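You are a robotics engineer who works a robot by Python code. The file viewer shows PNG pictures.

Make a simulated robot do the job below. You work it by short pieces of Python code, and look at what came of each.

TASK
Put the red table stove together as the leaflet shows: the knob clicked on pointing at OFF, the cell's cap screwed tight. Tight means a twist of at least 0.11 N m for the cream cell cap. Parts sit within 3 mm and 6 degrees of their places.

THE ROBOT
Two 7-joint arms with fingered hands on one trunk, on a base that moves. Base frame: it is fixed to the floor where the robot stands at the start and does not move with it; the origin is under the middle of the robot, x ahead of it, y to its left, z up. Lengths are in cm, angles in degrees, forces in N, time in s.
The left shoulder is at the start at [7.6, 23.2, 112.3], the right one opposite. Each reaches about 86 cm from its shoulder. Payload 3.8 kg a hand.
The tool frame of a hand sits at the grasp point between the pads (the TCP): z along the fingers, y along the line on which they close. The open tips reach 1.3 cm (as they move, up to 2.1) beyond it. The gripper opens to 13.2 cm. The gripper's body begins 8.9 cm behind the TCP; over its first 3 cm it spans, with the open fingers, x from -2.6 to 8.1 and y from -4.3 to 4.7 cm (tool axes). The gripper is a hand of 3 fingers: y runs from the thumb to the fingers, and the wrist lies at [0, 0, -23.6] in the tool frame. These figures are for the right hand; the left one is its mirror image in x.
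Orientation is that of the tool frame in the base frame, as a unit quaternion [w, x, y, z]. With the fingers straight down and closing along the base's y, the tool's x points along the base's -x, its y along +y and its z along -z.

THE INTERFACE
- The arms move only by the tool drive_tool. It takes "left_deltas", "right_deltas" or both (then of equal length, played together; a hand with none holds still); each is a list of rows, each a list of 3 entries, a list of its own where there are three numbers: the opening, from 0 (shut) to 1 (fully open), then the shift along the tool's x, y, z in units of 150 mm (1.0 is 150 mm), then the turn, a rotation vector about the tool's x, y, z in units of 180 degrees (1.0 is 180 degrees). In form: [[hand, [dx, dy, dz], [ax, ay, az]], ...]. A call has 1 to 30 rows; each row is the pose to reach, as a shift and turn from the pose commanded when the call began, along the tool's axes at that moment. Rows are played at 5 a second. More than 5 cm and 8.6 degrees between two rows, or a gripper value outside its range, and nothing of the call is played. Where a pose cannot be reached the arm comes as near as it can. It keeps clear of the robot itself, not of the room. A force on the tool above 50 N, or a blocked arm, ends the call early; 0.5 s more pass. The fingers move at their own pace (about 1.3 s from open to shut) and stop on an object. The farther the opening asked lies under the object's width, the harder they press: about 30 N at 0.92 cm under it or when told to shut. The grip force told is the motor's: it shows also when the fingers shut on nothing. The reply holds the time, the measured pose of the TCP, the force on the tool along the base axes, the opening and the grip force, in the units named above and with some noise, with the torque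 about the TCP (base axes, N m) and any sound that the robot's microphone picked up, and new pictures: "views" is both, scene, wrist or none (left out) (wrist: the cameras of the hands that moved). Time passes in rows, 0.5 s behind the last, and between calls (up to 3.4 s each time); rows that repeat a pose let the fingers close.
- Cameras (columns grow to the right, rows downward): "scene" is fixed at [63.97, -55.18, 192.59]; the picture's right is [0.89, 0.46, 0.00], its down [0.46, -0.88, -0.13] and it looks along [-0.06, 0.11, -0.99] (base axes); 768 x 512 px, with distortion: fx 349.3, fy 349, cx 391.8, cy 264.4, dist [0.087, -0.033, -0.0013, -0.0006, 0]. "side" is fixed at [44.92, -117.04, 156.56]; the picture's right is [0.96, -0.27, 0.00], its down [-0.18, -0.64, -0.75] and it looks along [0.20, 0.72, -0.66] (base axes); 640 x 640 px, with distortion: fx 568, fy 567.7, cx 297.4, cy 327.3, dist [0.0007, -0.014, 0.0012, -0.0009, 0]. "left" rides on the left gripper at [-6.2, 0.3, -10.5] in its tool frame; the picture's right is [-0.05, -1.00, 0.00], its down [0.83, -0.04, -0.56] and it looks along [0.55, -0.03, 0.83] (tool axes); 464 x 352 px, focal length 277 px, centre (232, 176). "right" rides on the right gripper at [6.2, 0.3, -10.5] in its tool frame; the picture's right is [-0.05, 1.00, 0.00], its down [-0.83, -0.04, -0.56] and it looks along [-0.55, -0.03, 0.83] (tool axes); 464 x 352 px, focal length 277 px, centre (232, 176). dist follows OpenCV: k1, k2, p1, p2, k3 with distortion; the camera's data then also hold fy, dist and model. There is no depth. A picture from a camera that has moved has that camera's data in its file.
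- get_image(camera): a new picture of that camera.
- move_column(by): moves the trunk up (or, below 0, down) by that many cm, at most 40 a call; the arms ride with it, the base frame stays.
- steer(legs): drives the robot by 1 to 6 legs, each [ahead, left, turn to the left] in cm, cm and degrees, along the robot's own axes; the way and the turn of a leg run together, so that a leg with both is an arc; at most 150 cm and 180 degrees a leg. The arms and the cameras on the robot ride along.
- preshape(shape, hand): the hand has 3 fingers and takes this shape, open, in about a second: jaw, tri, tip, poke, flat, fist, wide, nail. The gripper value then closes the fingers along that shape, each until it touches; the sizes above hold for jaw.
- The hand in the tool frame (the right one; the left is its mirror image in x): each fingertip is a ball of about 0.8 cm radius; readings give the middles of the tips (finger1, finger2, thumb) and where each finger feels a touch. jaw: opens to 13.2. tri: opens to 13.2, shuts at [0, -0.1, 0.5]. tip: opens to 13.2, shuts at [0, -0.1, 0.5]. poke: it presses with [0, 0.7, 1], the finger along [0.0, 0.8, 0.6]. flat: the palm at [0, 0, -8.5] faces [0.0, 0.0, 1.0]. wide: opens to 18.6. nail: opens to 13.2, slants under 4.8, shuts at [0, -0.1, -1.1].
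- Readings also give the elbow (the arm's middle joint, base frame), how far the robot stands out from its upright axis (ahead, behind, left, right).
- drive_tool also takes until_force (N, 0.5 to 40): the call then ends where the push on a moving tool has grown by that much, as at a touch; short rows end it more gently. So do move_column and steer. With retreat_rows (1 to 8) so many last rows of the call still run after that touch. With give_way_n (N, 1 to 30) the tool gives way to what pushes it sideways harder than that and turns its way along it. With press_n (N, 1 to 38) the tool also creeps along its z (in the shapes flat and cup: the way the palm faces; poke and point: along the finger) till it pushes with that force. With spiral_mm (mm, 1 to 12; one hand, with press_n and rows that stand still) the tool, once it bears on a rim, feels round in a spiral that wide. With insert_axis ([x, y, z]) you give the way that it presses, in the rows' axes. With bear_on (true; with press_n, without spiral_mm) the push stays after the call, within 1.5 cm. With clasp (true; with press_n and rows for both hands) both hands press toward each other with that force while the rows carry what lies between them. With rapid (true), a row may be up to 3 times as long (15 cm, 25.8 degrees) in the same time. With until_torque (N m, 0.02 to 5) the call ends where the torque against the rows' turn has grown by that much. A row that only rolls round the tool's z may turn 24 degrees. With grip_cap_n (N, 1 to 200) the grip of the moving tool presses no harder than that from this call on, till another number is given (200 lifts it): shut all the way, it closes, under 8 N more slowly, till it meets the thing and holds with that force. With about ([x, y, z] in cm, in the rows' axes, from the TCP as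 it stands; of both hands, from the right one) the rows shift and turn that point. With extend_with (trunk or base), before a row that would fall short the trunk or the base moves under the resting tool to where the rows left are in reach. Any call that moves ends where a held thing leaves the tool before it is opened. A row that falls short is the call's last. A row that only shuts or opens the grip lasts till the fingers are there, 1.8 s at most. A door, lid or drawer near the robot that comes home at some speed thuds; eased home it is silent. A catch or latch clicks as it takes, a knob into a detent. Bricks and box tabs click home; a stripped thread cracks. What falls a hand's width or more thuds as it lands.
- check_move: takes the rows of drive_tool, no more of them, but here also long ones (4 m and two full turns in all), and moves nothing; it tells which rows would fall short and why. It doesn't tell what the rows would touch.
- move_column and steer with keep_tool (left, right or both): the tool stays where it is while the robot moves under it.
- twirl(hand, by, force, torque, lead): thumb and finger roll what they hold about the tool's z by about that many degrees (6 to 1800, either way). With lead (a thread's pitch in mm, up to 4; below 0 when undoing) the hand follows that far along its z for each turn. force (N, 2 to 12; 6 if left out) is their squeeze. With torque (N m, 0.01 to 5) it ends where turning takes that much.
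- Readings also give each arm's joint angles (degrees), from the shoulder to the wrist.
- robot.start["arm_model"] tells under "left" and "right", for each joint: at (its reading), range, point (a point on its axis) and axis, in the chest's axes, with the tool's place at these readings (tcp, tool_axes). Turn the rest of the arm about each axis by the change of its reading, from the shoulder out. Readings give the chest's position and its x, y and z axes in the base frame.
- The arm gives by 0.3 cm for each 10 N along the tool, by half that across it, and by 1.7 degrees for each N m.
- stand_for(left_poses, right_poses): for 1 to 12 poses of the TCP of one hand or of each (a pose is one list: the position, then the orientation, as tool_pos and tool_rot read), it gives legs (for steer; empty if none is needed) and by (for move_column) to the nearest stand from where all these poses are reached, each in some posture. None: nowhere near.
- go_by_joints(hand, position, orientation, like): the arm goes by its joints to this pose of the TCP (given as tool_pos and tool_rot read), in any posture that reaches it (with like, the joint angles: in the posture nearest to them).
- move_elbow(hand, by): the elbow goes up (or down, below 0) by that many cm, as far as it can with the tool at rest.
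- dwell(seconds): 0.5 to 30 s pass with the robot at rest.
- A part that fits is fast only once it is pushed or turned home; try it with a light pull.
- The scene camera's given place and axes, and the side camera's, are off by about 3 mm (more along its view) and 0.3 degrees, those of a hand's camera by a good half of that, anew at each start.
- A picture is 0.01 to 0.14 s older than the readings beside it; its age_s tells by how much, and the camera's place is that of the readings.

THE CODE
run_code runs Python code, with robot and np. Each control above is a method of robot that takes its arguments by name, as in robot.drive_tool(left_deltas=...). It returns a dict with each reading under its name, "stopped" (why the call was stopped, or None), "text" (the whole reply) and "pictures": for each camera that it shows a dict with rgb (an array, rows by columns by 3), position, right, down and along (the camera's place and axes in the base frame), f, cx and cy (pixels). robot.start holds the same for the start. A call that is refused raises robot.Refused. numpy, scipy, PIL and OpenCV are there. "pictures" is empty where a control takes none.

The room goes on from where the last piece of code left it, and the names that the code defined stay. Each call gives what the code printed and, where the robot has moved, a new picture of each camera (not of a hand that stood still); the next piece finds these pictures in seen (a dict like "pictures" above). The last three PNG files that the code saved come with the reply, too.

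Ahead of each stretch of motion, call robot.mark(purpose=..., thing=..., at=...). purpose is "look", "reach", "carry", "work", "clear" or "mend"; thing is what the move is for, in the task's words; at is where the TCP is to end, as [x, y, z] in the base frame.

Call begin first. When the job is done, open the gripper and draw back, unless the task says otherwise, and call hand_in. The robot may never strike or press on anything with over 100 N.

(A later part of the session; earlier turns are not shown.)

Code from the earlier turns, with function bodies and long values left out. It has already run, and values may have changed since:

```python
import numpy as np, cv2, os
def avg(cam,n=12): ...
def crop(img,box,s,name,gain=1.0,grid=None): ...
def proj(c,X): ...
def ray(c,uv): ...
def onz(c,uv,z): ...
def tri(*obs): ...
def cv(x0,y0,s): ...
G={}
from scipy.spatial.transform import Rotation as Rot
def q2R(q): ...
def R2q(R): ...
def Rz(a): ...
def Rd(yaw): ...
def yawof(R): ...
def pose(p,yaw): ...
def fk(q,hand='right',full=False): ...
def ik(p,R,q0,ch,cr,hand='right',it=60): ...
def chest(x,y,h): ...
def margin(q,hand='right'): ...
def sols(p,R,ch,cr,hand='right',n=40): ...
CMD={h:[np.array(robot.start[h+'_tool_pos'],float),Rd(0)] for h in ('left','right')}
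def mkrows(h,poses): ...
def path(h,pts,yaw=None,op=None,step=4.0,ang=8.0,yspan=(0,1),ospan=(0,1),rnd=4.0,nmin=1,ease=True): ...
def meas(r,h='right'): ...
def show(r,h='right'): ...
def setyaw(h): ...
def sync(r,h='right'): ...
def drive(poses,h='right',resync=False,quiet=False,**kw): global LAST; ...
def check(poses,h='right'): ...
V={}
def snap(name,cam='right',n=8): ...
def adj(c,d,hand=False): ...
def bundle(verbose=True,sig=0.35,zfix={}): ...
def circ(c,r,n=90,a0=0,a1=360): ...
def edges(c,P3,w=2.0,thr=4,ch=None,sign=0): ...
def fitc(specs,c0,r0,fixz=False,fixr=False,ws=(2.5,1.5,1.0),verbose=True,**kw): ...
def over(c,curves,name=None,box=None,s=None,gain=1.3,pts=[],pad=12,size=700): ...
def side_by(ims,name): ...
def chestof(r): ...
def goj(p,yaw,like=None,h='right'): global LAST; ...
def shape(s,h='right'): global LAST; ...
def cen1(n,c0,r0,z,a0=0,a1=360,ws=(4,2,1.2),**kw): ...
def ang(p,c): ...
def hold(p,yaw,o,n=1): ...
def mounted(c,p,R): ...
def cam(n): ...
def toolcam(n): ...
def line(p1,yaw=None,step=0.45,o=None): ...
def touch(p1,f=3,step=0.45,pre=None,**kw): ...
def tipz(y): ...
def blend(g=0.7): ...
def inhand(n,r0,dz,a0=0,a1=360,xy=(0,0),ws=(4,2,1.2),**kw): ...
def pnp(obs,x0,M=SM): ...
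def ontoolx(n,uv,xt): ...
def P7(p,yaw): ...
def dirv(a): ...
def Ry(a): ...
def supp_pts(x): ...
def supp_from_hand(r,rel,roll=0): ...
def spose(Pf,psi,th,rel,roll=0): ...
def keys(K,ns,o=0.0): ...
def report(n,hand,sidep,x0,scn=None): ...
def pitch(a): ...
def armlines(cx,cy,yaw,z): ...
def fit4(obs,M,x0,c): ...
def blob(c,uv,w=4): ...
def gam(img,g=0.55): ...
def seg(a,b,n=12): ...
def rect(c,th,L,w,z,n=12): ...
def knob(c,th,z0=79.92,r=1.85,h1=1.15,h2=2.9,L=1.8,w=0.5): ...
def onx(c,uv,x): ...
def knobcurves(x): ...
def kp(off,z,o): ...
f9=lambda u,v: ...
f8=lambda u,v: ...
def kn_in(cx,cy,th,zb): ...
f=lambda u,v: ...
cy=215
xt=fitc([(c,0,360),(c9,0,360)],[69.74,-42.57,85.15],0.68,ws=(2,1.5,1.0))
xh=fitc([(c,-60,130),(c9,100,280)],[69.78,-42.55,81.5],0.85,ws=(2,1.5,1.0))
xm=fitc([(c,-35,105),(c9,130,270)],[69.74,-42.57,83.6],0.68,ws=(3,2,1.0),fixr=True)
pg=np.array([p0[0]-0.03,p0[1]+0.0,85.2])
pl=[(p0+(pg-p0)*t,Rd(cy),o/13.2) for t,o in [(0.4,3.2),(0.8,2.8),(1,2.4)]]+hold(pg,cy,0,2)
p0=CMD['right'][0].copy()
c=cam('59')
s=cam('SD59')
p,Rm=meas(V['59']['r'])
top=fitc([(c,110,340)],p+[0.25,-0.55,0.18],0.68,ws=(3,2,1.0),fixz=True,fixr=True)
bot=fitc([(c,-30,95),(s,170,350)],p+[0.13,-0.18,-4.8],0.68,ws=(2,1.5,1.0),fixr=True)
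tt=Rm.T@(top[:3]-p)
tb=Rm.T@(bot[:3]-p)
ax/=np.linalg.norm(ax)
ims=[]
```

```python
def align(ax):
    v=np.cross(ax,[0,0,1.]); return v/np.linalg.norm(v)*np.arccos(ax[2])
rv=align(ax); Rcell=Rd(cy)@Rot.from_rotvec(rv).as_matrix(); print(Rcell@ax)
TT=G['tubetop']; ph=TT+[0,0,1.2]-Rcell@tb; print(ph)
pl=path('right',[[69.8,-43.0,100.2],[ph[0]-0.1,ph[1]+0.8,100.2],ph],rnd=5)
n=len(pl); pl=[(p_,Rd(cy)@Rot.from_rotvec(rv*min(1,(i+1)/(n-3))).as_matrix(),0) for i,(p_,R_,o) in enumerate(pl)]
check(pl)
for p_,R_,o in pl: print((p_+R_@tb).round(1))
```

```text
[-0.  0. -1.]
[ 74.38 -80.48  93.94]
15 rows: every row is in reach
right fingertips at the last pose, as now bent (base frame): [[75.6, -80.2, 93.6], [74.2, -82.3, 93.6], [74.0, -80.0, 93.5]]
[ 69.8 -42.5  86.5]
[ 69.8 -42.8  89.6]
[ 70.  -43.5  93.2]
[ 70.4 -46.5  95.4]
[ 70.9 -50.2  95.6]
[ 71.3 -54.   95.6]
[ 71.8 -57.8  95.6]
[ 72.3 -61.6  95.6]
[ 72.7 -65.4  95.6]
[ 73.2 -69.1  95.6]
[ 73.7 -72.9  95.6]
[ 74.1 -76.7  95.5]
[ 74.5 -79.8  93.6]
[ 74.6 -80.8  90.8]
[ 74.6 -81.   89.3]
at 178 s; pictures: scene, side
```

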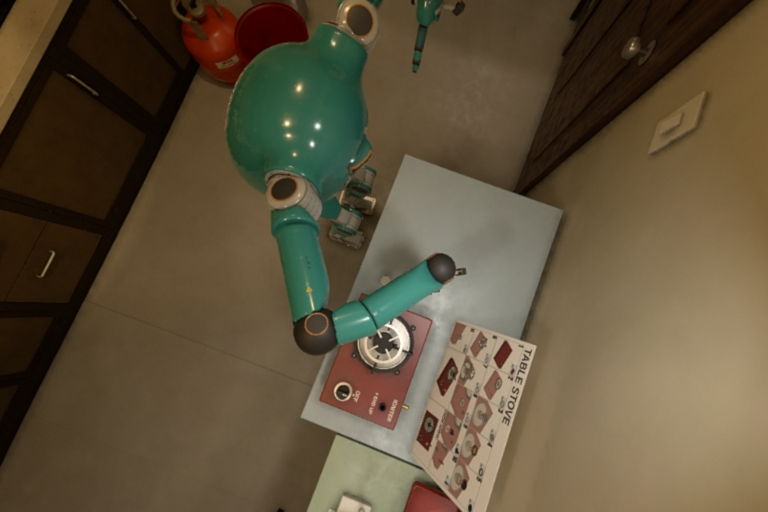

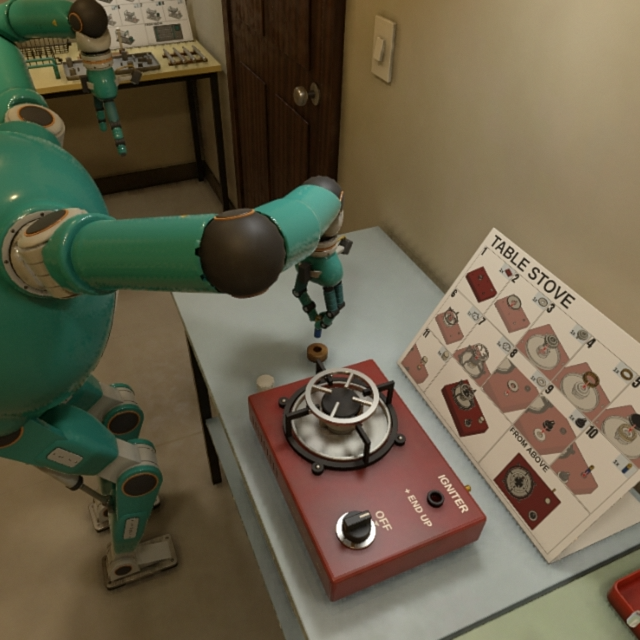

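```python
r=drive(pl)
snap('60'); V['SD60']=avg('side',12)
def cellview(n,fit_tube=True):
    c=cam(n); s=cam('SD'+n); p,Rm=meas(V[n]['r'])
    pb=p+Rm@tb; pt=p+Rm@tt; print('pred bottom',pb,'top',pt)
    top=fitc([(c,110,340)],pt,0.68,ws=(3,2,1.0),fixz=True,fixr=True)
    b1=fitc([(c,-30,95)],pb,0.68,ws=(2,1.5,1.0),fixr=True,fixz=True)
    b2=fitc([(s,150,310)],pb,0.68,ws=(2,1.5,1.0),fixr=True,fixz=True)
    t1=fitc([(c,-50,120)],TT,1.12,ws=(3,2,1.0),fixz=True)
    t2=fitc([(c,-20,90)],t1[:3],0.78,ws=(1.5,1.0),fixz=True,fixr=True)
    ims=[]
    for k,sc_,b in [(c,8,b1),(s,16,b2)]:
        kk=dict(k); kk['f32']=gam(k['f32'],0.6).astype(np.float32)
        T_=t1[:3] if k is c else TT
        ims.append(over(kk,[circ(top[:3],0.68,30),circ(b[:3],0.68,30),circ(T_,0.78,30),circ(T_,1.12,40)],s=sc_,gain=1.0,pad=8))
    side_by(ims,'a.png')
    return top,b1,b2,t1,t2
res=cellview('60')
```

```text
t 181.6 stop None | pos [ 74.28 -80.62  94.04] yaw -145.1 zaxis [ 0.55 -6.31] | dev [-0.1  -0.14  0.1 ] | F [0.0, 0.5, -0.6] T [0.06, -0.02, 0.0] | w 0.2 grip 13.9
   q [122.2, 105.0, -110.5, 68.7, -76.5, 82.5, -129.8] tips [[1.18, 0.39, 0.4], [-1.17, 1.24, 0.44], [-0.02, -0.77, 0.21]]
   > right_touch: [[0.61, 0.5, 0.29], [-0.7, 0.91, 0.39], [-0.08, -0.13, 0.41]]
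   > right joints allow a turn about the tool's z of: [300.0, -40.0]
   > stops so far: 1
pred bottom [ 74.51 -81.17  89.42] top [ 74.55 -81.18  94.28]
circle [ 74.6  -81.2   94.28   0.68] n 50 med 0.16
circle [ 74.38 -81.27  89.42   0.68] n 29 med 0.11
circle [ 74.48 -81.27  89.42   0.68] n 35 med 0.08
circle [ 74.61 -80.96  88.12   1.09] n 42 med 0.01
circle [ 74.65 -80.89  88.12   0.78] n 22 med 0.22
at 182 s; pictures: scene, right, side, a.png
```

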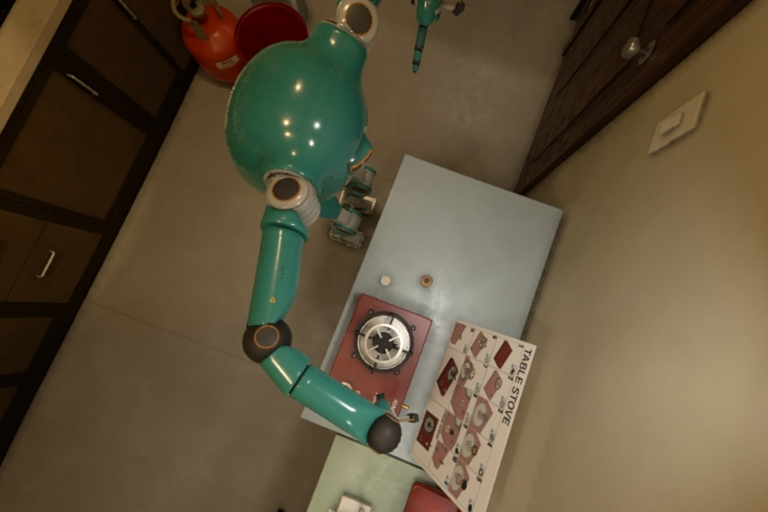

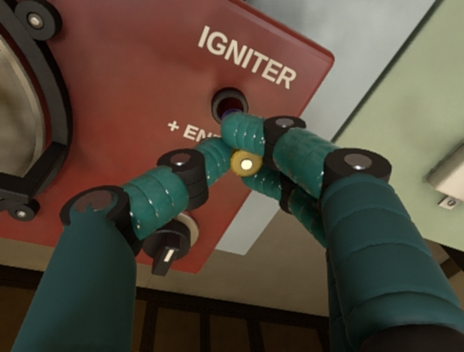

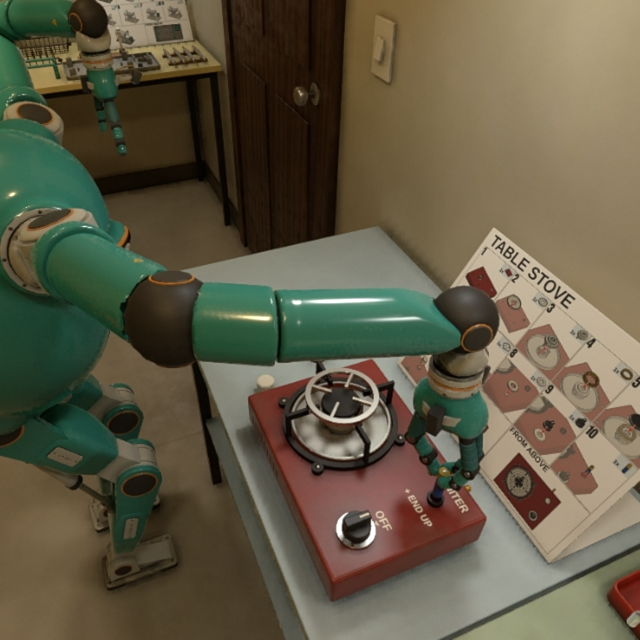

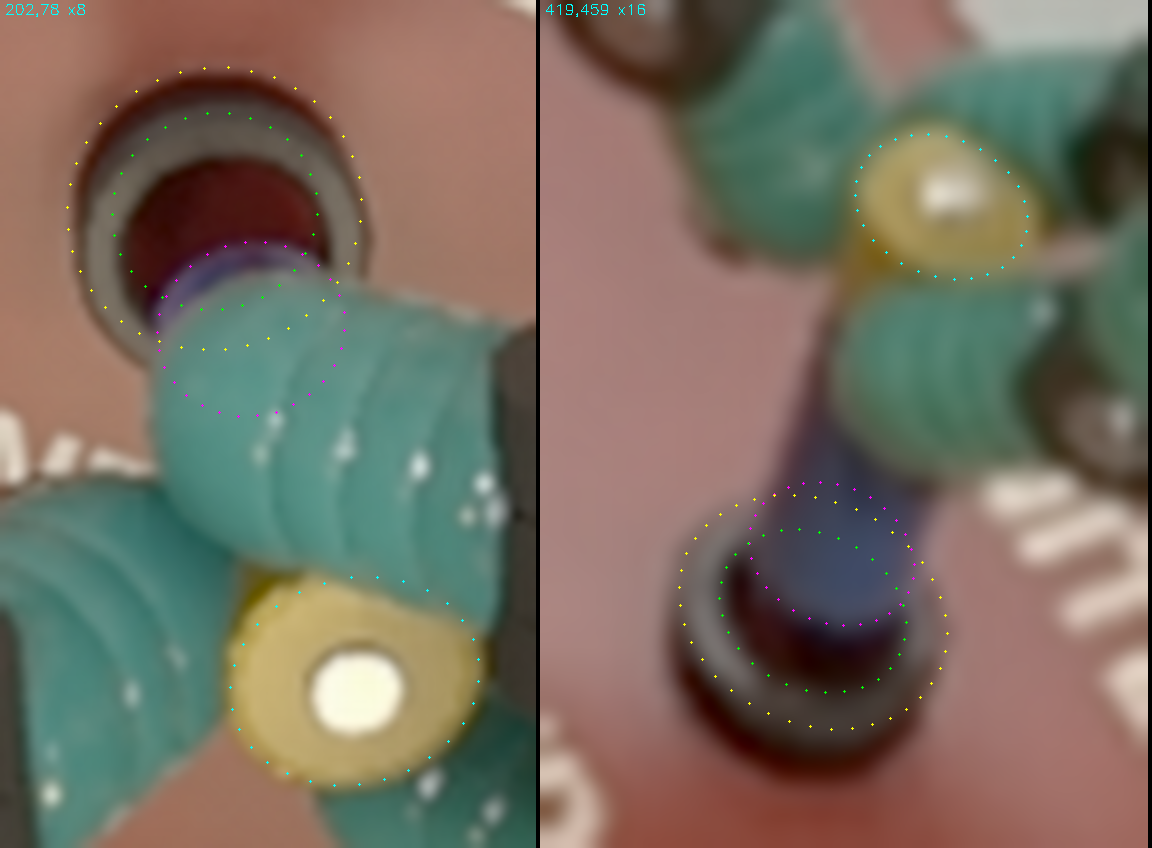

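```python
c=cam('60'); s=cam('SD60'); p,Rm=meas(V['60']['r'])
t2=fitc([(c,-45,135)],[74.45,-81.12,88.12],0.78,ws=(2,1.5,1.0),fixz=True)
t3=fitc([(c,-50,120)],[74.45,-81.12,87.35],1.12,ws=(2,1.5,1.0),fixz=True)
top,b1,b2,_,_=res
print('hand view: tube - cell',t2[:2]-b1[:2],' side view',TT[:2]-b2[:2])
for dz in (-0.15,0,0.15):
    a_=fitc([(c,-30,95)],b1[:3]+[0,0,dz],0.68,ws=(2,1.5,1.0),fixr=True,fixz=True,verbose=False)
    b_=fitc([(s,150,310)],b2[:3]+[0,0,dz],0.68,ws=(2,1.5,1.0),fixr=True,fixz=True,verbose=False)
    print(dz,t2[:2]-a_[:2],TT[:2]-b_[:2])
kk=dict(c); kk['f32']=gam(c['f32'],0.6).astype(np.float32)
over(kk,[circ(b1[:3],0.68,30),circ(t2[:3],t2[3],30),circ(t2[:3],1.1,40),circ(t3[:3],t3[3],40)],'a.png',s=14,gain=1.0,pad=6)
```

```text
circle [ 74.33 -81.23  88.12   0.85] n 45 med 0.12
circle [ 74.37 -81.19  87.35   1.14] n 42 med 0.01
hand view: tube - cell [-0.04  0.05]  side view [0.17 0.23]
-0.15 [-0.    0.09] [0.11 0.15]
0 [-0.05  0.04] [0.18 0.23]
0.15 [-0.09 -0.  ] [0.24 0.31]
at 182 s; pictures: a.png
```

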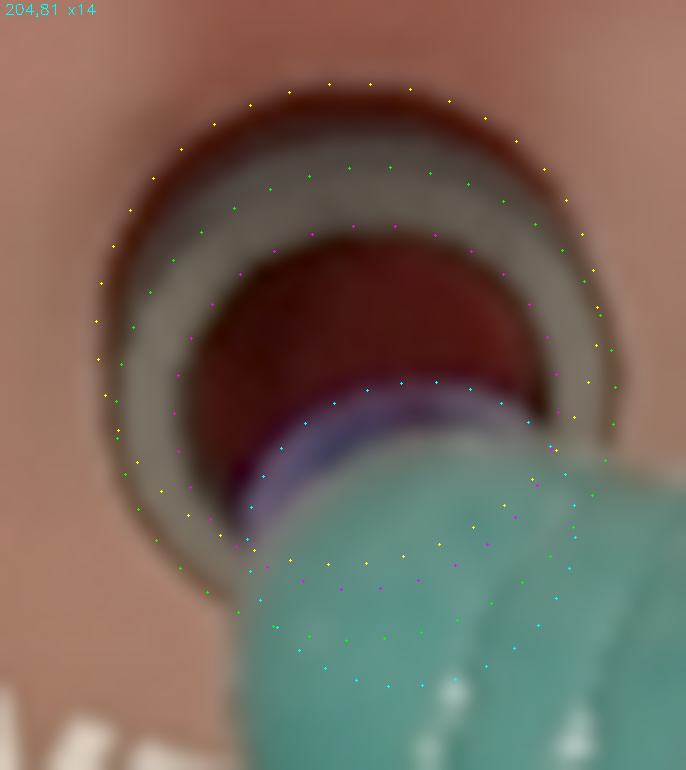

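```python
p0,R0_=CMD['right'][0].copy(),CMD['right'][1].copy()
tbn=Rm.T@(np.array([74.42,-81.23,89.25])-p); print(tbn)
axw=np.array([74.42-74.60,-81.24+81.20,-4.85]); axw/=np.linalg.norm(axw)
v=np.cross(axw,[0,0,-1.]); Rfix=Rot.from_rotvec(v).as_matrix(); R1=Rfix@R0_; print(np.degrees(v), Rfix@axw)
b0=p0+R0_@tbn; b1_=b0+[0.06,0.11,0]
pre=[(b1_+[0,0,-0.35]-R1@tbn,R1,0),(b1_+[0,0,-0.7]-R1@tbn,R1,0)]
pe=b1_-R1@tbn; pe[2]=89.2
r=touch(pe,f=2.5,step=0.45,pre=pre)
snap('61'); V['SD61']=avg('side',12)
side_by([crop(gam(V['61']['f32'],0.7),(185,90,285,200),6,'t.png',grid=10),crop(gam(V['SD61']['f32'],0.7),(412,465,462,520),13,'t.png',grid=10)],'a.png')
```

```text
[0.03 0.12 4.83]
[ 0.47 -2.12  0.  ] [-0. -0. -1.]
t 184.4 stop stopped in row 11 (right hand): the force on the tool changed by as much as was asked; the commanded pose now lies on the row's line, as far along as the tool got | pos [ 74.21 -80.41  89.7 ] yaw -145.1 zaxis [ 2.8  -5.84] | dev [-0.05 -0.    0.5 ] | F [-0.8, -0.6, -0.1] T [0.01, -0.01, 0.06] | w 0.19 grip 14.4
   q [116.7, 106.1, -111.8, 72.6, -74.2, 73.1, -128.5] tips [[1.26, 0.19, 0.32], [-1.17, 1.24, 0.44], [-0.02, -0.77, 0.21]]
   > right_touch: [[0.56, 0.56, 0.14], [-0.68, 1.02, 0.48], [0.0, -0.05, 0.39]]
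   > right joints allow a turn about the tool's z of: [300.0, -40.0]
   > stops so far: 1
   > stopped in row 11 (right hand): the force on the tool changed by as much as was asked; the commanded pose now lies on the row's line, as far along as the tool got
at 184 s; pictures: scene, right, side, t.png, a.png
```

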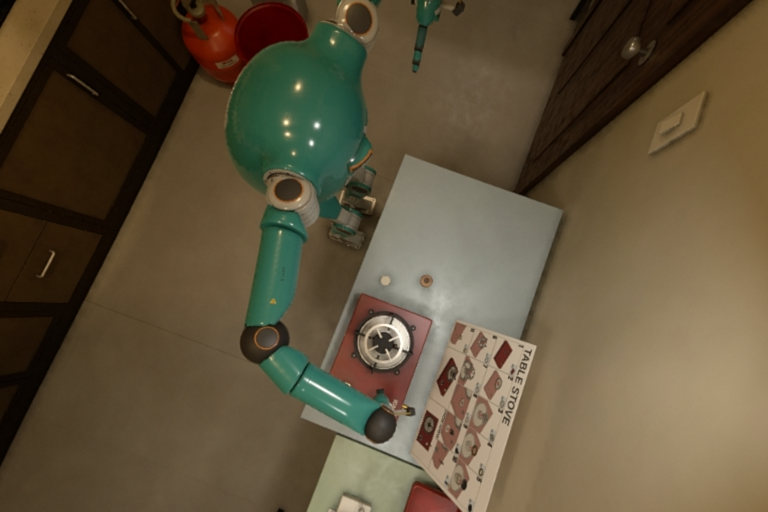

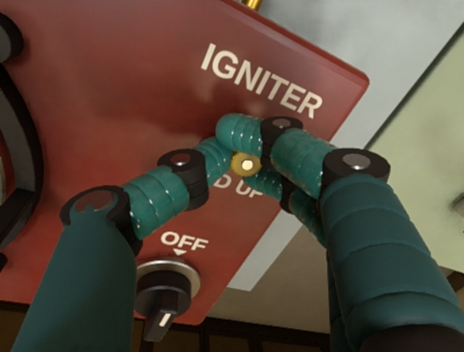

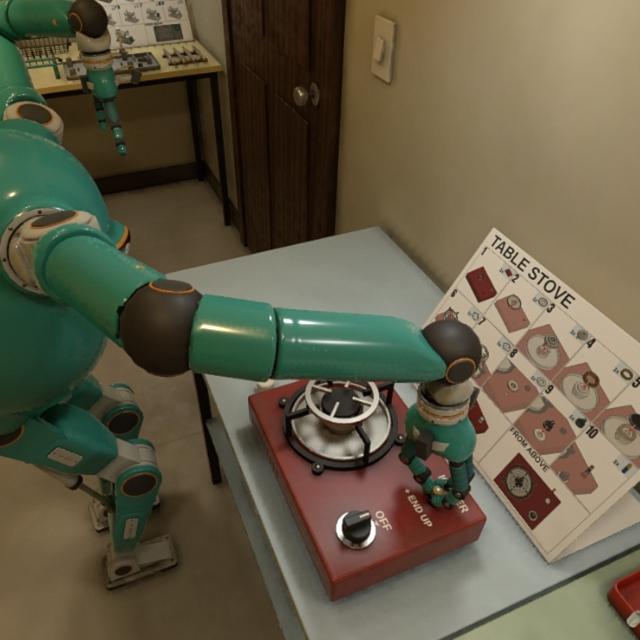

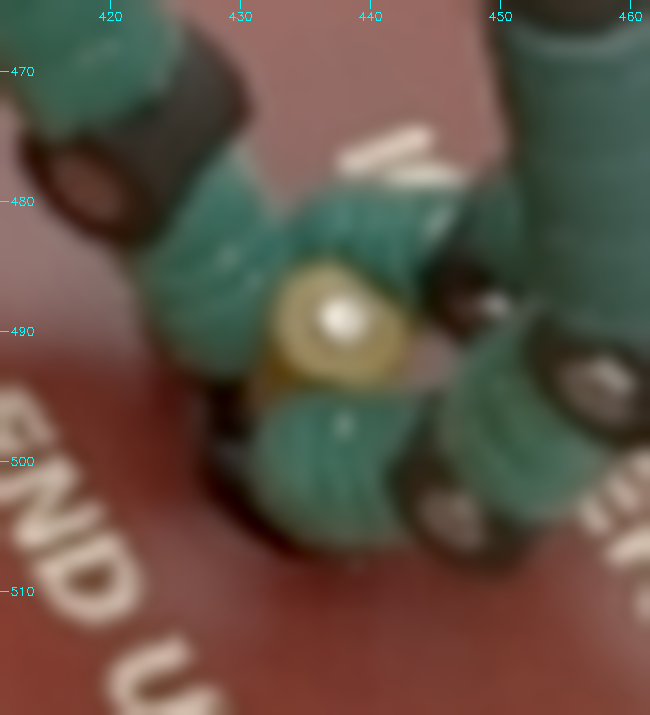

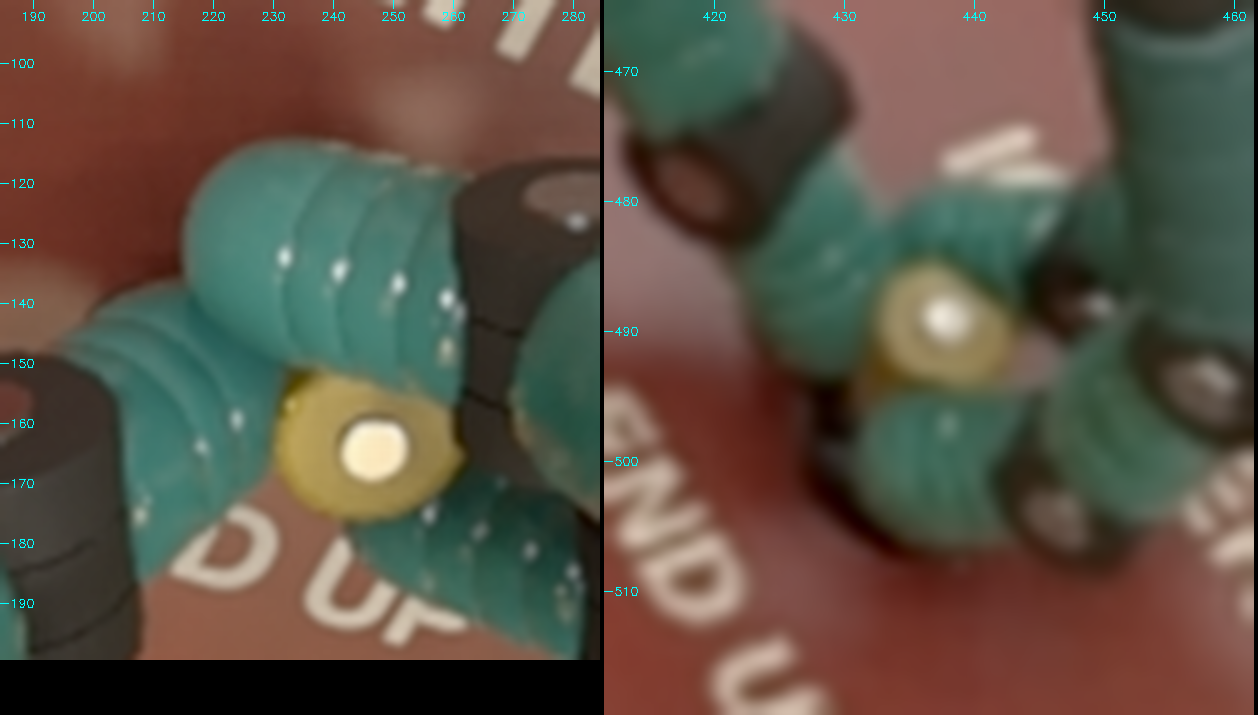

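```python
p0,R0_=CMD['right'][0].copy(),CMD['right'][1].copy()
robot.mark(purpose='clear',thing='cell',at=[74.2,-80.2,94])
rvt=Rot.from_matrix(Rd(cy).T@R0_).as_rotvec()
Rt=lambda k,y=cy: Rd(y)@Rot.from_rotvec(rvt*k).as_matrix()
pl=[(p0+[0,0,0.05],R0_,2.4/13.2),(p0+[0,0,0.3],R0_,3.2/13.2),(p0+[0,0,1.5],Rt(0.8),3.8/13.2),(p0+[0,0.1,3.0],Rt(0.4,cy+2),4.4/13.2),(p0+[-0.1,0.3,4.3],Rt(0,cy+4),5/13.2)]
r=drive(pl,grip_cap_n=200)
snap('62'); V['SD62']=avg('side',12)
c=cam('62'); s=cam('SD62')
ct=fitc([(c,0,360),(s,0,360)],[74.55,-81.1,89.7],0.68,ws=(4,3,2,1.0))
ims=[]
for k,sc_ in [(c,9),(s,20)]:
    kk=dict(k); kk['f32']=gam(k['f32'],0.6).astype(np.float32)
    ims.append(over(kk,[circ(ct[:3],ct[3],30),circ(np.r_[ct[:2],88.2],1.12,40),circ(np.r_[ct[:2],87.35],1.12,40)],s=sc_,gain=1.0,pad=8))
side_by(ims,'a.png')
```

```text
t 186.7 stop None | pos [ 74.02 -80.11  94.06] yaw -141.0 zaxis [-0.29  0.14] | dev [-0.14 -0.    0.06] | F [-0.3, -0.7, -0.5] T [0.01, 0.01, 0.01] | w 4.99 grip 0.0
   q [118.5, 103.7, -108.0, 62.4, -68.8, 84.9, -139.5] tips [[1.16, 3.2, 0.5], [-1.14, 3.27, 0.48], [0.05, -3.38, 0.38]]
   > right joints allow a turn about the tool's z of: [310.0, -30.0]
   > stops so far: 1
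circle [ 74.62 -80.83  90.03   0.66] n 118 med 0.16
at 187 s; pictures: scene, right, side, a.png
```

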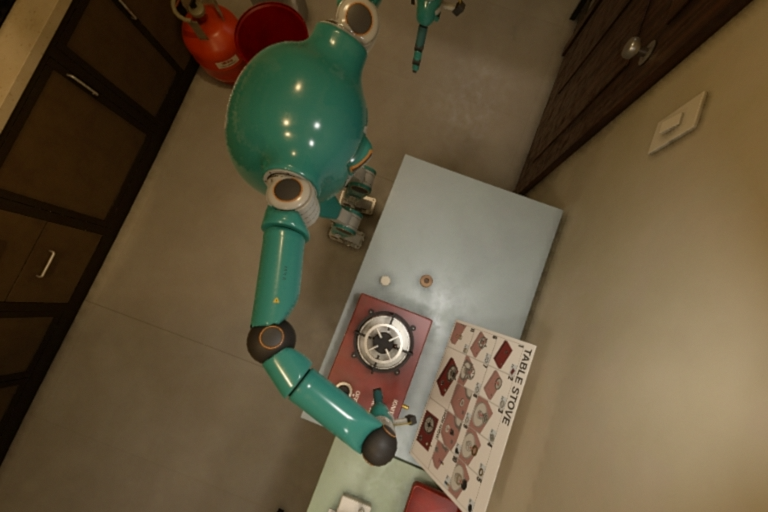

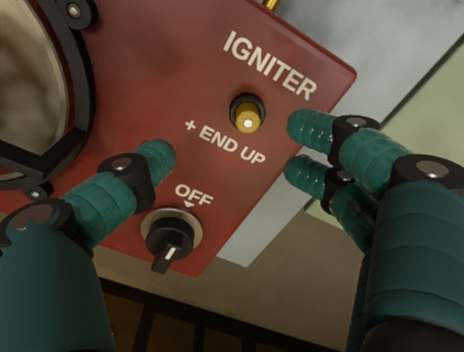

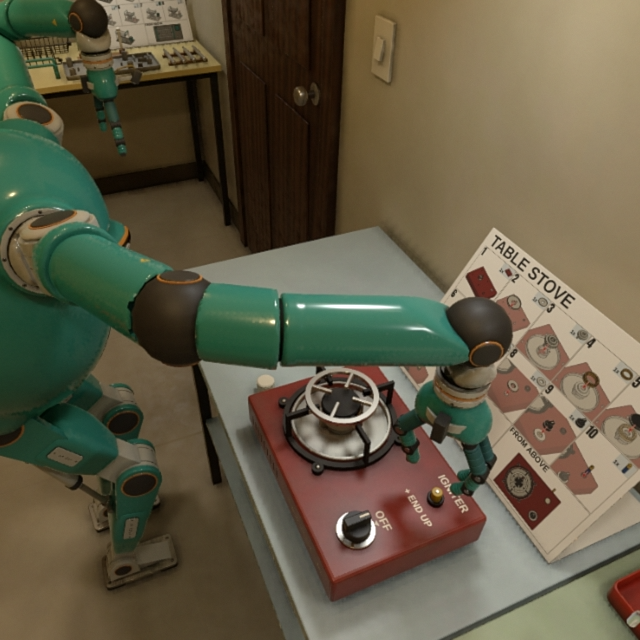

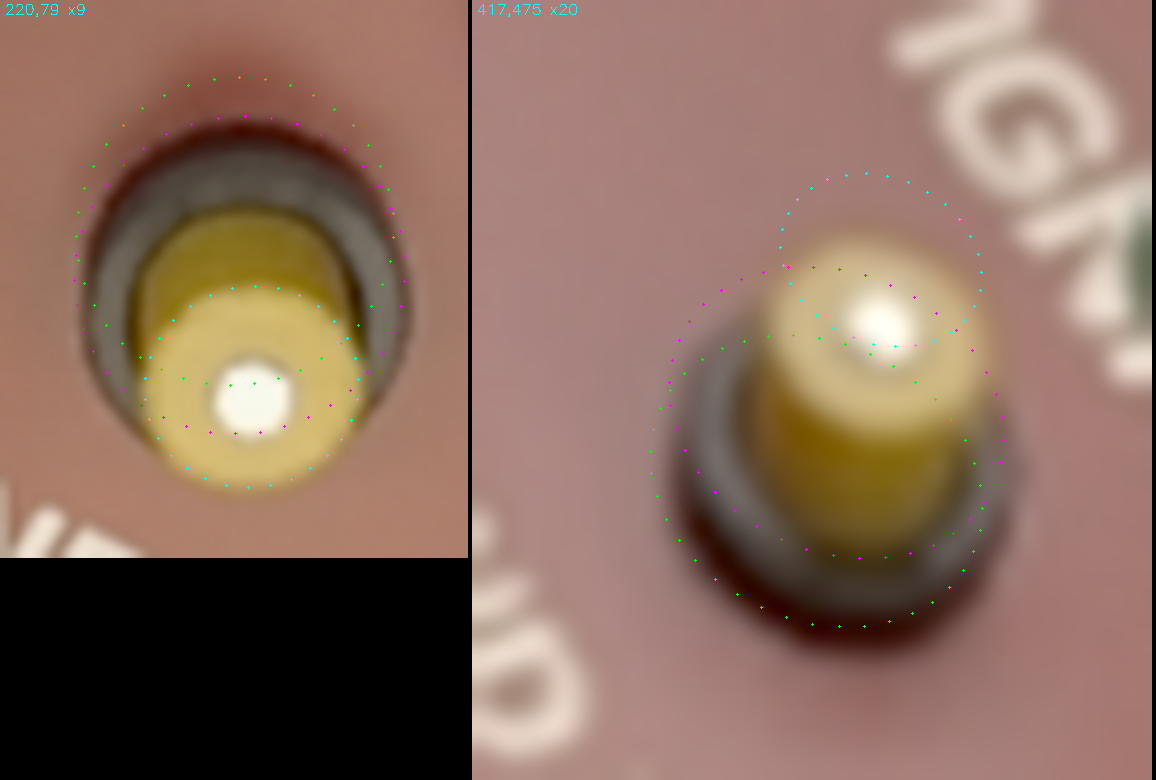

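```python
ct=fitc([(c,0,360),(s,0,360)],[74.52,-81.04,89.45],0.69,ws=(2,1.5,1.0))
ct1=fitc([(c,0,360)],ct[:3],0.69,ws=(1.5,1.0),fixz=True)
ct2=fitc([(s,0,360)],ct[:3],0.69,ws=(1.5,1.0),fixz=True)
tf1=fitc([(c,-40,120)],[74.5,-81.0,87.35],1.12,ws=(2,1.5,1.0),fixz=True)
tf2=fitc([(s,150,310)],[74.6,-81.0,87.35],1.12,ws=(2,1.5,1.0),fixz=True)
CC=np.array([58.35,-48.5,82.43])
c7=cam('57'); c9=cam('59'); c50=cam('50'); c2=cam('52')
xa=fitc([(c7,110,330),(c9,110,330),(cam('SD57'),-20,170),(c2,-100,100)],CC,1.6,ws=(3,2,1.5,1.0))
ims=[]
for k,sc_ in [(c7,7),(c2,4),(cam('SD57'),14),(cam('1'),10)]:
    kk=dict(k); kk['f32']=gam(k['f32'],0.9).astype(np.float32)
    ims.append(over(kk,[circ(xa[:3],xa[3],40),circ(np.r_[xa[:2],79.92],xa[3],40)],s=sc_,gain=1.2,pad=6))
side_by(ims,'a.png')
```

```text
circle [ 74.44 -80.99  89.47   0.69] n 138 med 0.18
circle [ 74.44 -80.99  89.47   0.69] n 90 med 0.13
circle [ 74.57 -81.07  89.47   0.68] n 90 med 0.1
circle [ 74.4  -81.05  87.35   1.14] n 40 med 0.02
circle [ 74.6  -81.1   87.35   1.09] n 40 med 0.12
circle [ 58.31 -48.52  82.3    1.53] n 181 med 0.15
at 187 s; pictures: a.png
```

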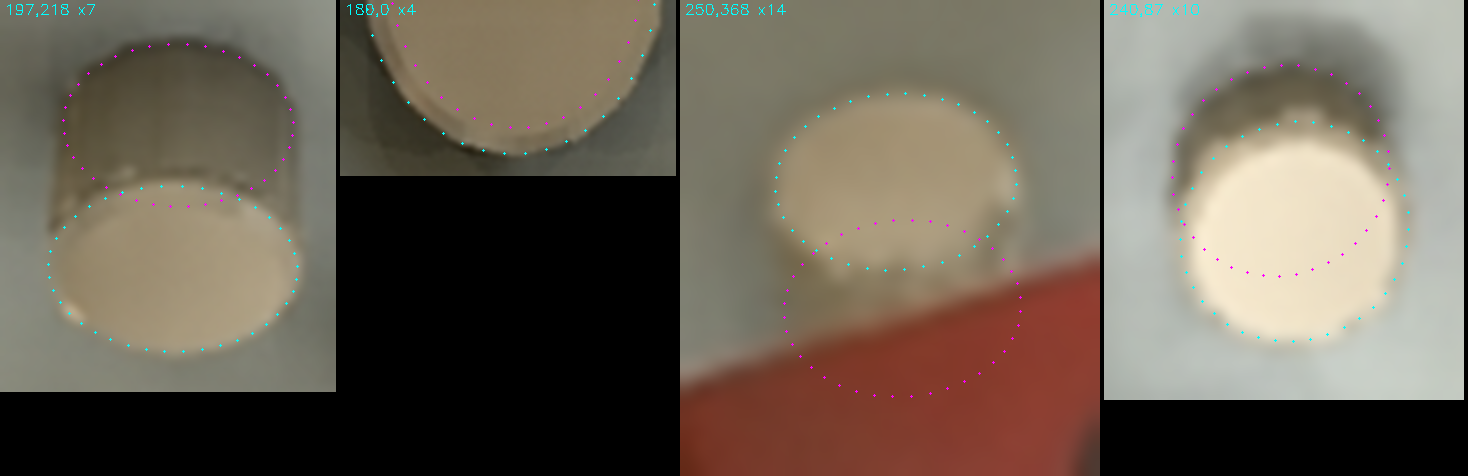

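```python
ya=246; ty=np.r_[dirv(ya+90)[:2],0]
CPc=np.array([58.31,-48.52,0])-0.11*ty
robot.mark(purpose='reach',thing='cream cell cap',at=list(CPc+[0,0,82.05]))
pl=path('right',[[73,-77,98],CPc+[0.4,-0.3,98],CPc+[0,0,84.8]],yaw=ya,op=5.2/13.2,rnd=5,yspan=(0.1,0.8))
check(pl)
for p_,R_,o in pl: print(p_.round(1),round(yawof(R_)))
r=drive(pl)
snap('63'); V['SD63']=avg('side',8)
c=cam('63'); s=cam('SD63')
xt=fitc([(c,140,350)],[58.31,-48.52,82.3],1.55,ws=(3,2,1.0),fixz=True)
xf=fitc([(c,0,130)],[58.31,-48.52,79.92],1.55,ws=(3,2,1.0),fixz=True)
kk=dict(c); kk['f32']=gam(c['f32'],0.8).astype(np.float32)
over(kk,[circ(xt[:3],xt[3],50),circ(xf[:3],xf[3],50)],'a.png',gain=1.1,pad=25)
```

```text
14 rows: every row is in reach
right fingertips at the last pose, as now bent (base frame): [[61.8, -48.7, 84.4], [60.8, -50.9, 84.4], [55.2, -47.1, 84.5]]
[ 73.8 -79.2  95.1] -141
[ 72.8 -76.9  96.9] -139
[ 71.2 -73.6  97.9] -137
[ 69.5 -70.1  98. ] -134
[ 67.7 -66.7  98. ] -131
[ 66.  -63.3  98. ] -128
[ 64.3 -59.9  98. ] -126
[ 62.5 -56.4  98. ] -123
[ 60.8 -53.   98. ] -120
[ 59.1 -49.9  96.7] -117
[ 58.5 -48.7  93.2] -115
[ 58.3 -48.6  89.4] -114
[ 58.3 -48.5  86.3] -114
[ 58.2 -48.5  84.8] -114
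t 190.0 stop None | pos [ 58.54 -48.51  84.67] yaw -114.2 zaxis [-0.35 -0.09] | dev [ 0.33 -0.03 -0.13] | F [0.3, -0.5, -0.3] T [0.0, 0.01, 0.0] | w 5.14 grip 0.1
   q [112.9, 105.7, -102.3, 139.8, -90.3, 69.1, -89.9] tips [[1.16, 3.2, 0.5], [-1.14, 3.27, 0.48], [0.05, -3.38, 0.38]]
   > right joints allow a turn about the tool's z of: [260.0, -80.0]
   > stops so far: 1
circle [ 58.48 -48.49  82.3    1.55] n 48 med 0.12
circle [ 58.55 -48.37  79.92   1.45] n 29 med 0.28
at 190 s; pictures: scene, right, side, a.png
```

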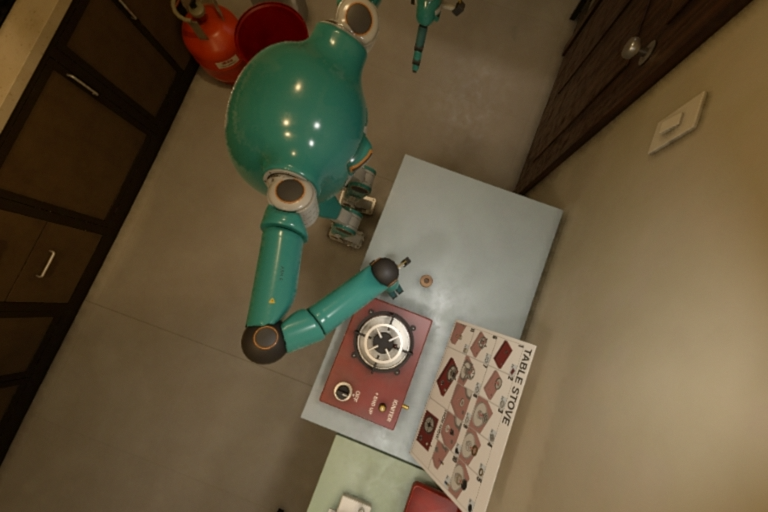

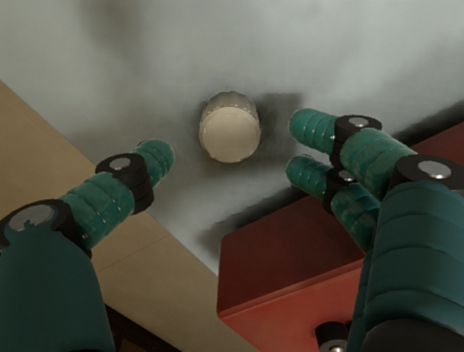

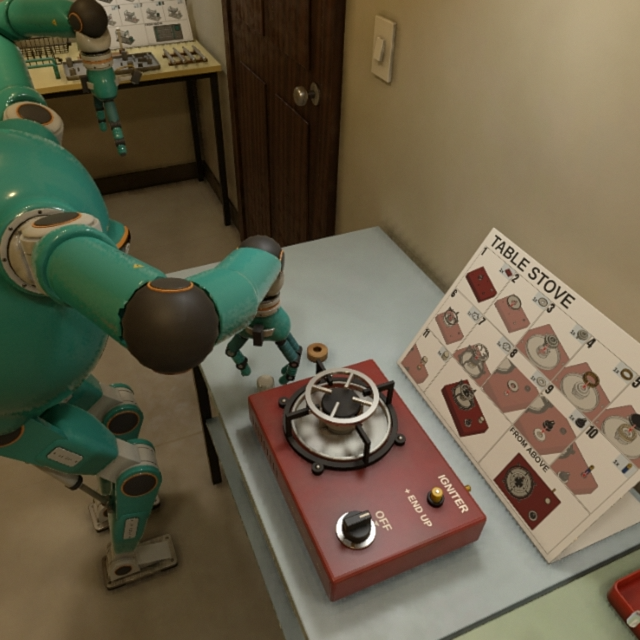

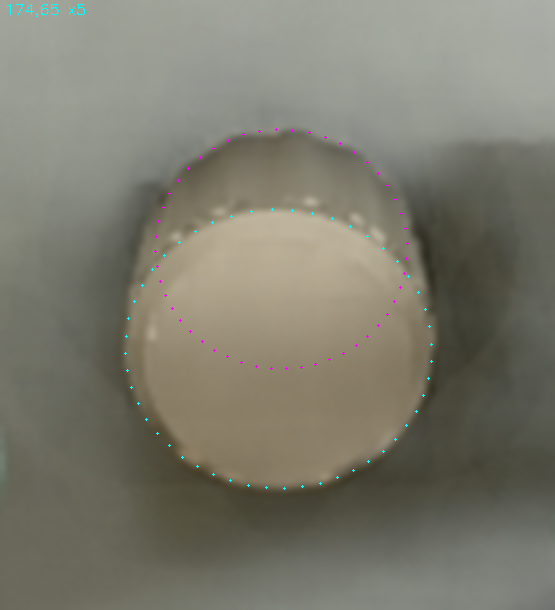

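```python
p0=CMD['right'][0].copy(); pg=np.array([p0[0]-0.06,p0[1]+0.04,82.1])
pl=[(p0+(pg-p0)*t,Rd(ya),o/13.2) for t,o in [(0.4,5.0),(0.8,4.6),(1,4.2)]]+hold(pg,ya,0,2)
r=drive(pl,grip_cap_n=16)
snap('64')
tc=toolcam('64'); p,Rm=meas(r)
xt=fitc([(tc,-70,70)],[0,0.1,82.3-p[2]],1.55,ws=(3,2,1.0),fixz=True,fixr=True)
xf=fitc([(tc,125,235)],[0,0.1,79.92-p[2]],1.55,ws=(3,2,1.0),fixz=True,fixr=True)
kk=dict(tc); kk['f32']=gam(tc['f32'],0.8).astype(np.float32)
over(kk,[circ(xt[:3],xt[3],50),circ(xf[:3],xf[3],50)],'a.png',gain=1.1,pad=25)
```

```text
t 192.2 stop None | pos [ 58.42 -48.49  82.09] yaw -114.2 zaxis [-0.35 -0.09] | dev [ 0.27 -0.05 -0.01] | F [-0.3, 0.6, -0.4] T [-0.01, 0.01, 0.02] | w 2.35 grip 15.4
   q [109.1, 103.5, -103.8, 139.2, -95.0, 65.3, -88.0] tips [[1.17, 1.82, 0.52], [-1.2, 1.96, 0.58], [0.02, -1.98, 0.39]]
   > right_touch: [[0.84, 1.47, 0.47], [-0.8, 1.51, 0.52], [-0.11, -1.37, 0.33]]
   > right joints allow a turn about the tool's z of: [260.0, -80.0]
   > stops so far: 1
circle [-0.02  0.12  0.21  1.55] n 24 med 0.22
circle [ 0.    0.13 -2.17  1.55] n 21 med 0.25
at 192 s; pictures: scene, right, side, a.png
```

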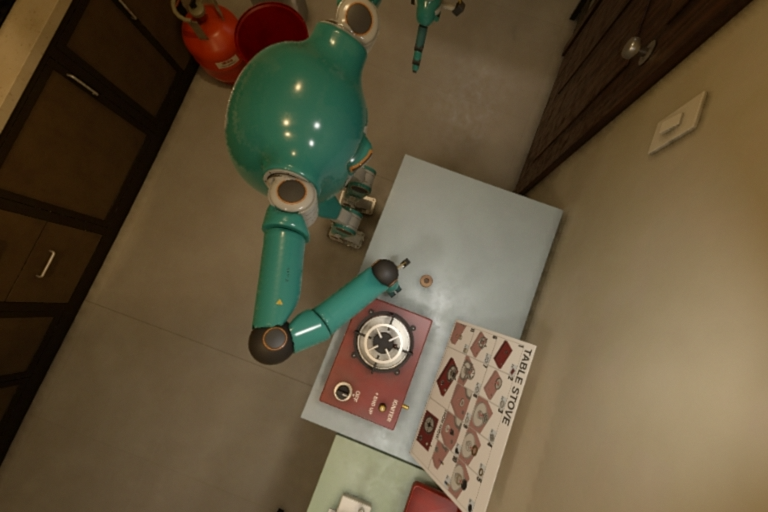

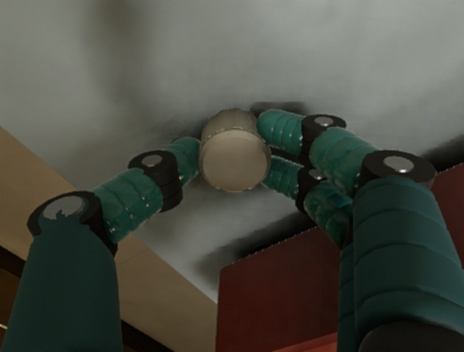

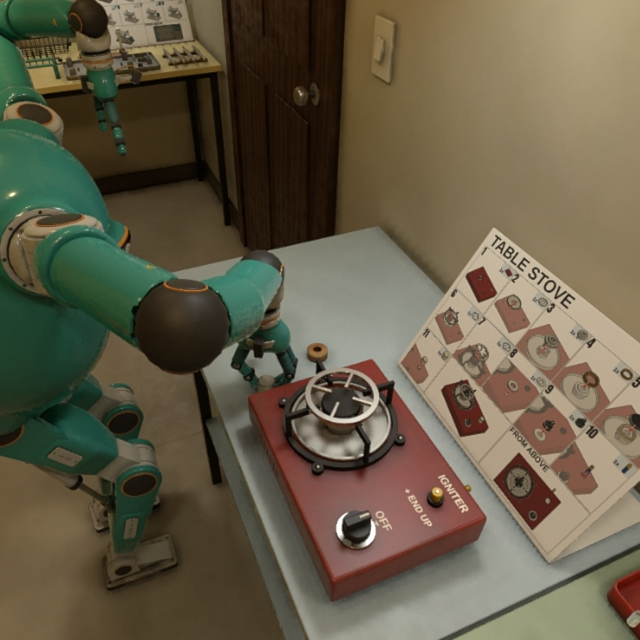

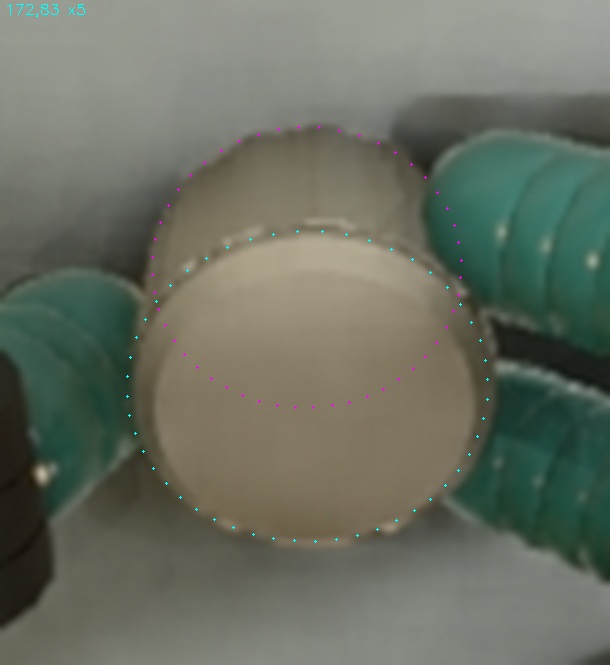

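```python
cb=np.array([0,0.125,2.17])   # cap's rim centre in the tool frame
AX=np.array([74.50,-81.03])
ph=np.r_[AX,90.4]-Rd(ya)@cb
robot.mark(purpose='carry',thing='cream cell cap',at=list(ph-[0,0,2.5]))
p0=CMD['right'][0].copy()
pl=path('right',[[p0[0],p0[1],98.3],[ph[0]-0.3,ph[1]+0.6,98.3],ph],rnd=5)
check(pl)
for p_,R_,o in pl: print(p_.round(1),round(yawof(R_)))
r=drive(pl)
snap('65'); V['SD65']=avg('side',12)
def capview(n):
    c=cam(n); s=cam('SD'+n); p,Rm=meas(V[n]['r']); y=yawof(Rm); pb=p+Rm@cb; print('pred',pb)
    k1=fitc([(c,y+125,y+235)],pb,1.55,ws=(2,1.5,1.0),fixz=True,fixr=True)
    kt=fitc([(c,y-70,y+70)],pb+[0,0,2.38],1.57,ws=(2,1.5,1.0),fixz=True,fixr=True)
    t1=fitc([(c,y+125,y+235)],[74.42,-81.05,87.35],1.13,ws=(3,2,1.0),fixz=True,fixr=True)
    k2=fitc([(s,170,290)],pb+[0.1,0,0],1.55,ws=(2,1.5,1.0),fixz=True,fixr=True)
    t2=fitc([(s,170,290)],[74.6,-81.08,87.35],1.11,ws=(1.5,1.0),fixz=True,fixr=True)
    ims=[]
    for k,sc_,a,b in [(c,6,k1,t1),(s,15,k2,t2)]:
        kk=dict(k); kk['f32']=gam(k['f32'],0.8).astype(np.float32)
        ims.append(over(kk,[circ(a[:3],a[3],50),circ(b[:3],b[3],40),circ(kt[:3],kt[3],50)],s=sc_,gain=1.0,pad=8))
    side_by(ims,'a.png'); print('tube-cap hand',t1[:2]-k1[:2],'side',t2[:2]-k2[:2])
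capview('65')
```

```text
16 rows: every row is in reach
right fingertips at the last pose, as now bent (base frame): [[76.6, -80.7, 92.1], [75.7, -82.9, 92.1], [72.6, -80.2, 92.2]]
[ 58.1 -48.4  83.6] -114
[ 58.1 -48.4  86.6] -114
[ 58.1 -48.4  90.4] -114
[ 58.2 -48.5  94.1] -114
[ 58.9 -49.9  97.4] -114
[ 60.5 -53.1  98.3] -114
[ 62.2 -56.5  98.3] -114
[ 63.8 -59.9  98.3] -114
[ 65.5 -63.2  98.3] -114
[ 67.2 -66.6  98.3] -114
[ 68.9 -69.9  98.3] -114
[ 70.6 -73.3  98.3] -114
[ 72.2 -76.7  98.3] -114
[ 73.7 -79.7  96.7] -114
[ 74.3 -80.8  94.1] -114
[ 74.4 -81.   92.6] -114
t 195.9 stop None | pos [ 74.52 -81.02  92.46] yaw -114.1 zaxis [-0.16  0.03] | dev [ 0.13 -0.04 -0.11] | F [-0.7, 0.1, 0.0] T [-0.03, 0.0, -0.01] | w 2.38 grip 15.9
   q [106.5, 102.4, -97.8, 60.0, -68.4, 83.5, -168.0] tips [[1.17, 1.82, 0.52], [-1.2, 1.96, 0.58], [0.02, -1.98, 0.39]]
   > right_touch: [[0.86, 1.5, 0.48], [-0.8, 1.5, 0.53], [-0.09, -1.28, 0.41]]
   > right joints allow a turn about the tool's z of: [340.0, 0.0]
   > stops so far: 1
pred [ 74.63 -81.07  90.29]
circle [ 74.7  -81.03  90.29   1.55] n 26 med 0.24
circle [ 74.69 -81.11  92.67   1.57] n 31 med 0.1
circle [ 74.61 -81.08  87.35   1.13] n 27 med 0.11
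circle [ 74.61 -81.18  90.29   1.55] n 29 med 0.12
circle [ 74.6  -81.09  87.35   1.11] n 30 med 0.06
tube-cap hand [-0.09 -0.04] side [-0.    0.08]
at 196 s; pictures: scene, right, side, a.png
```

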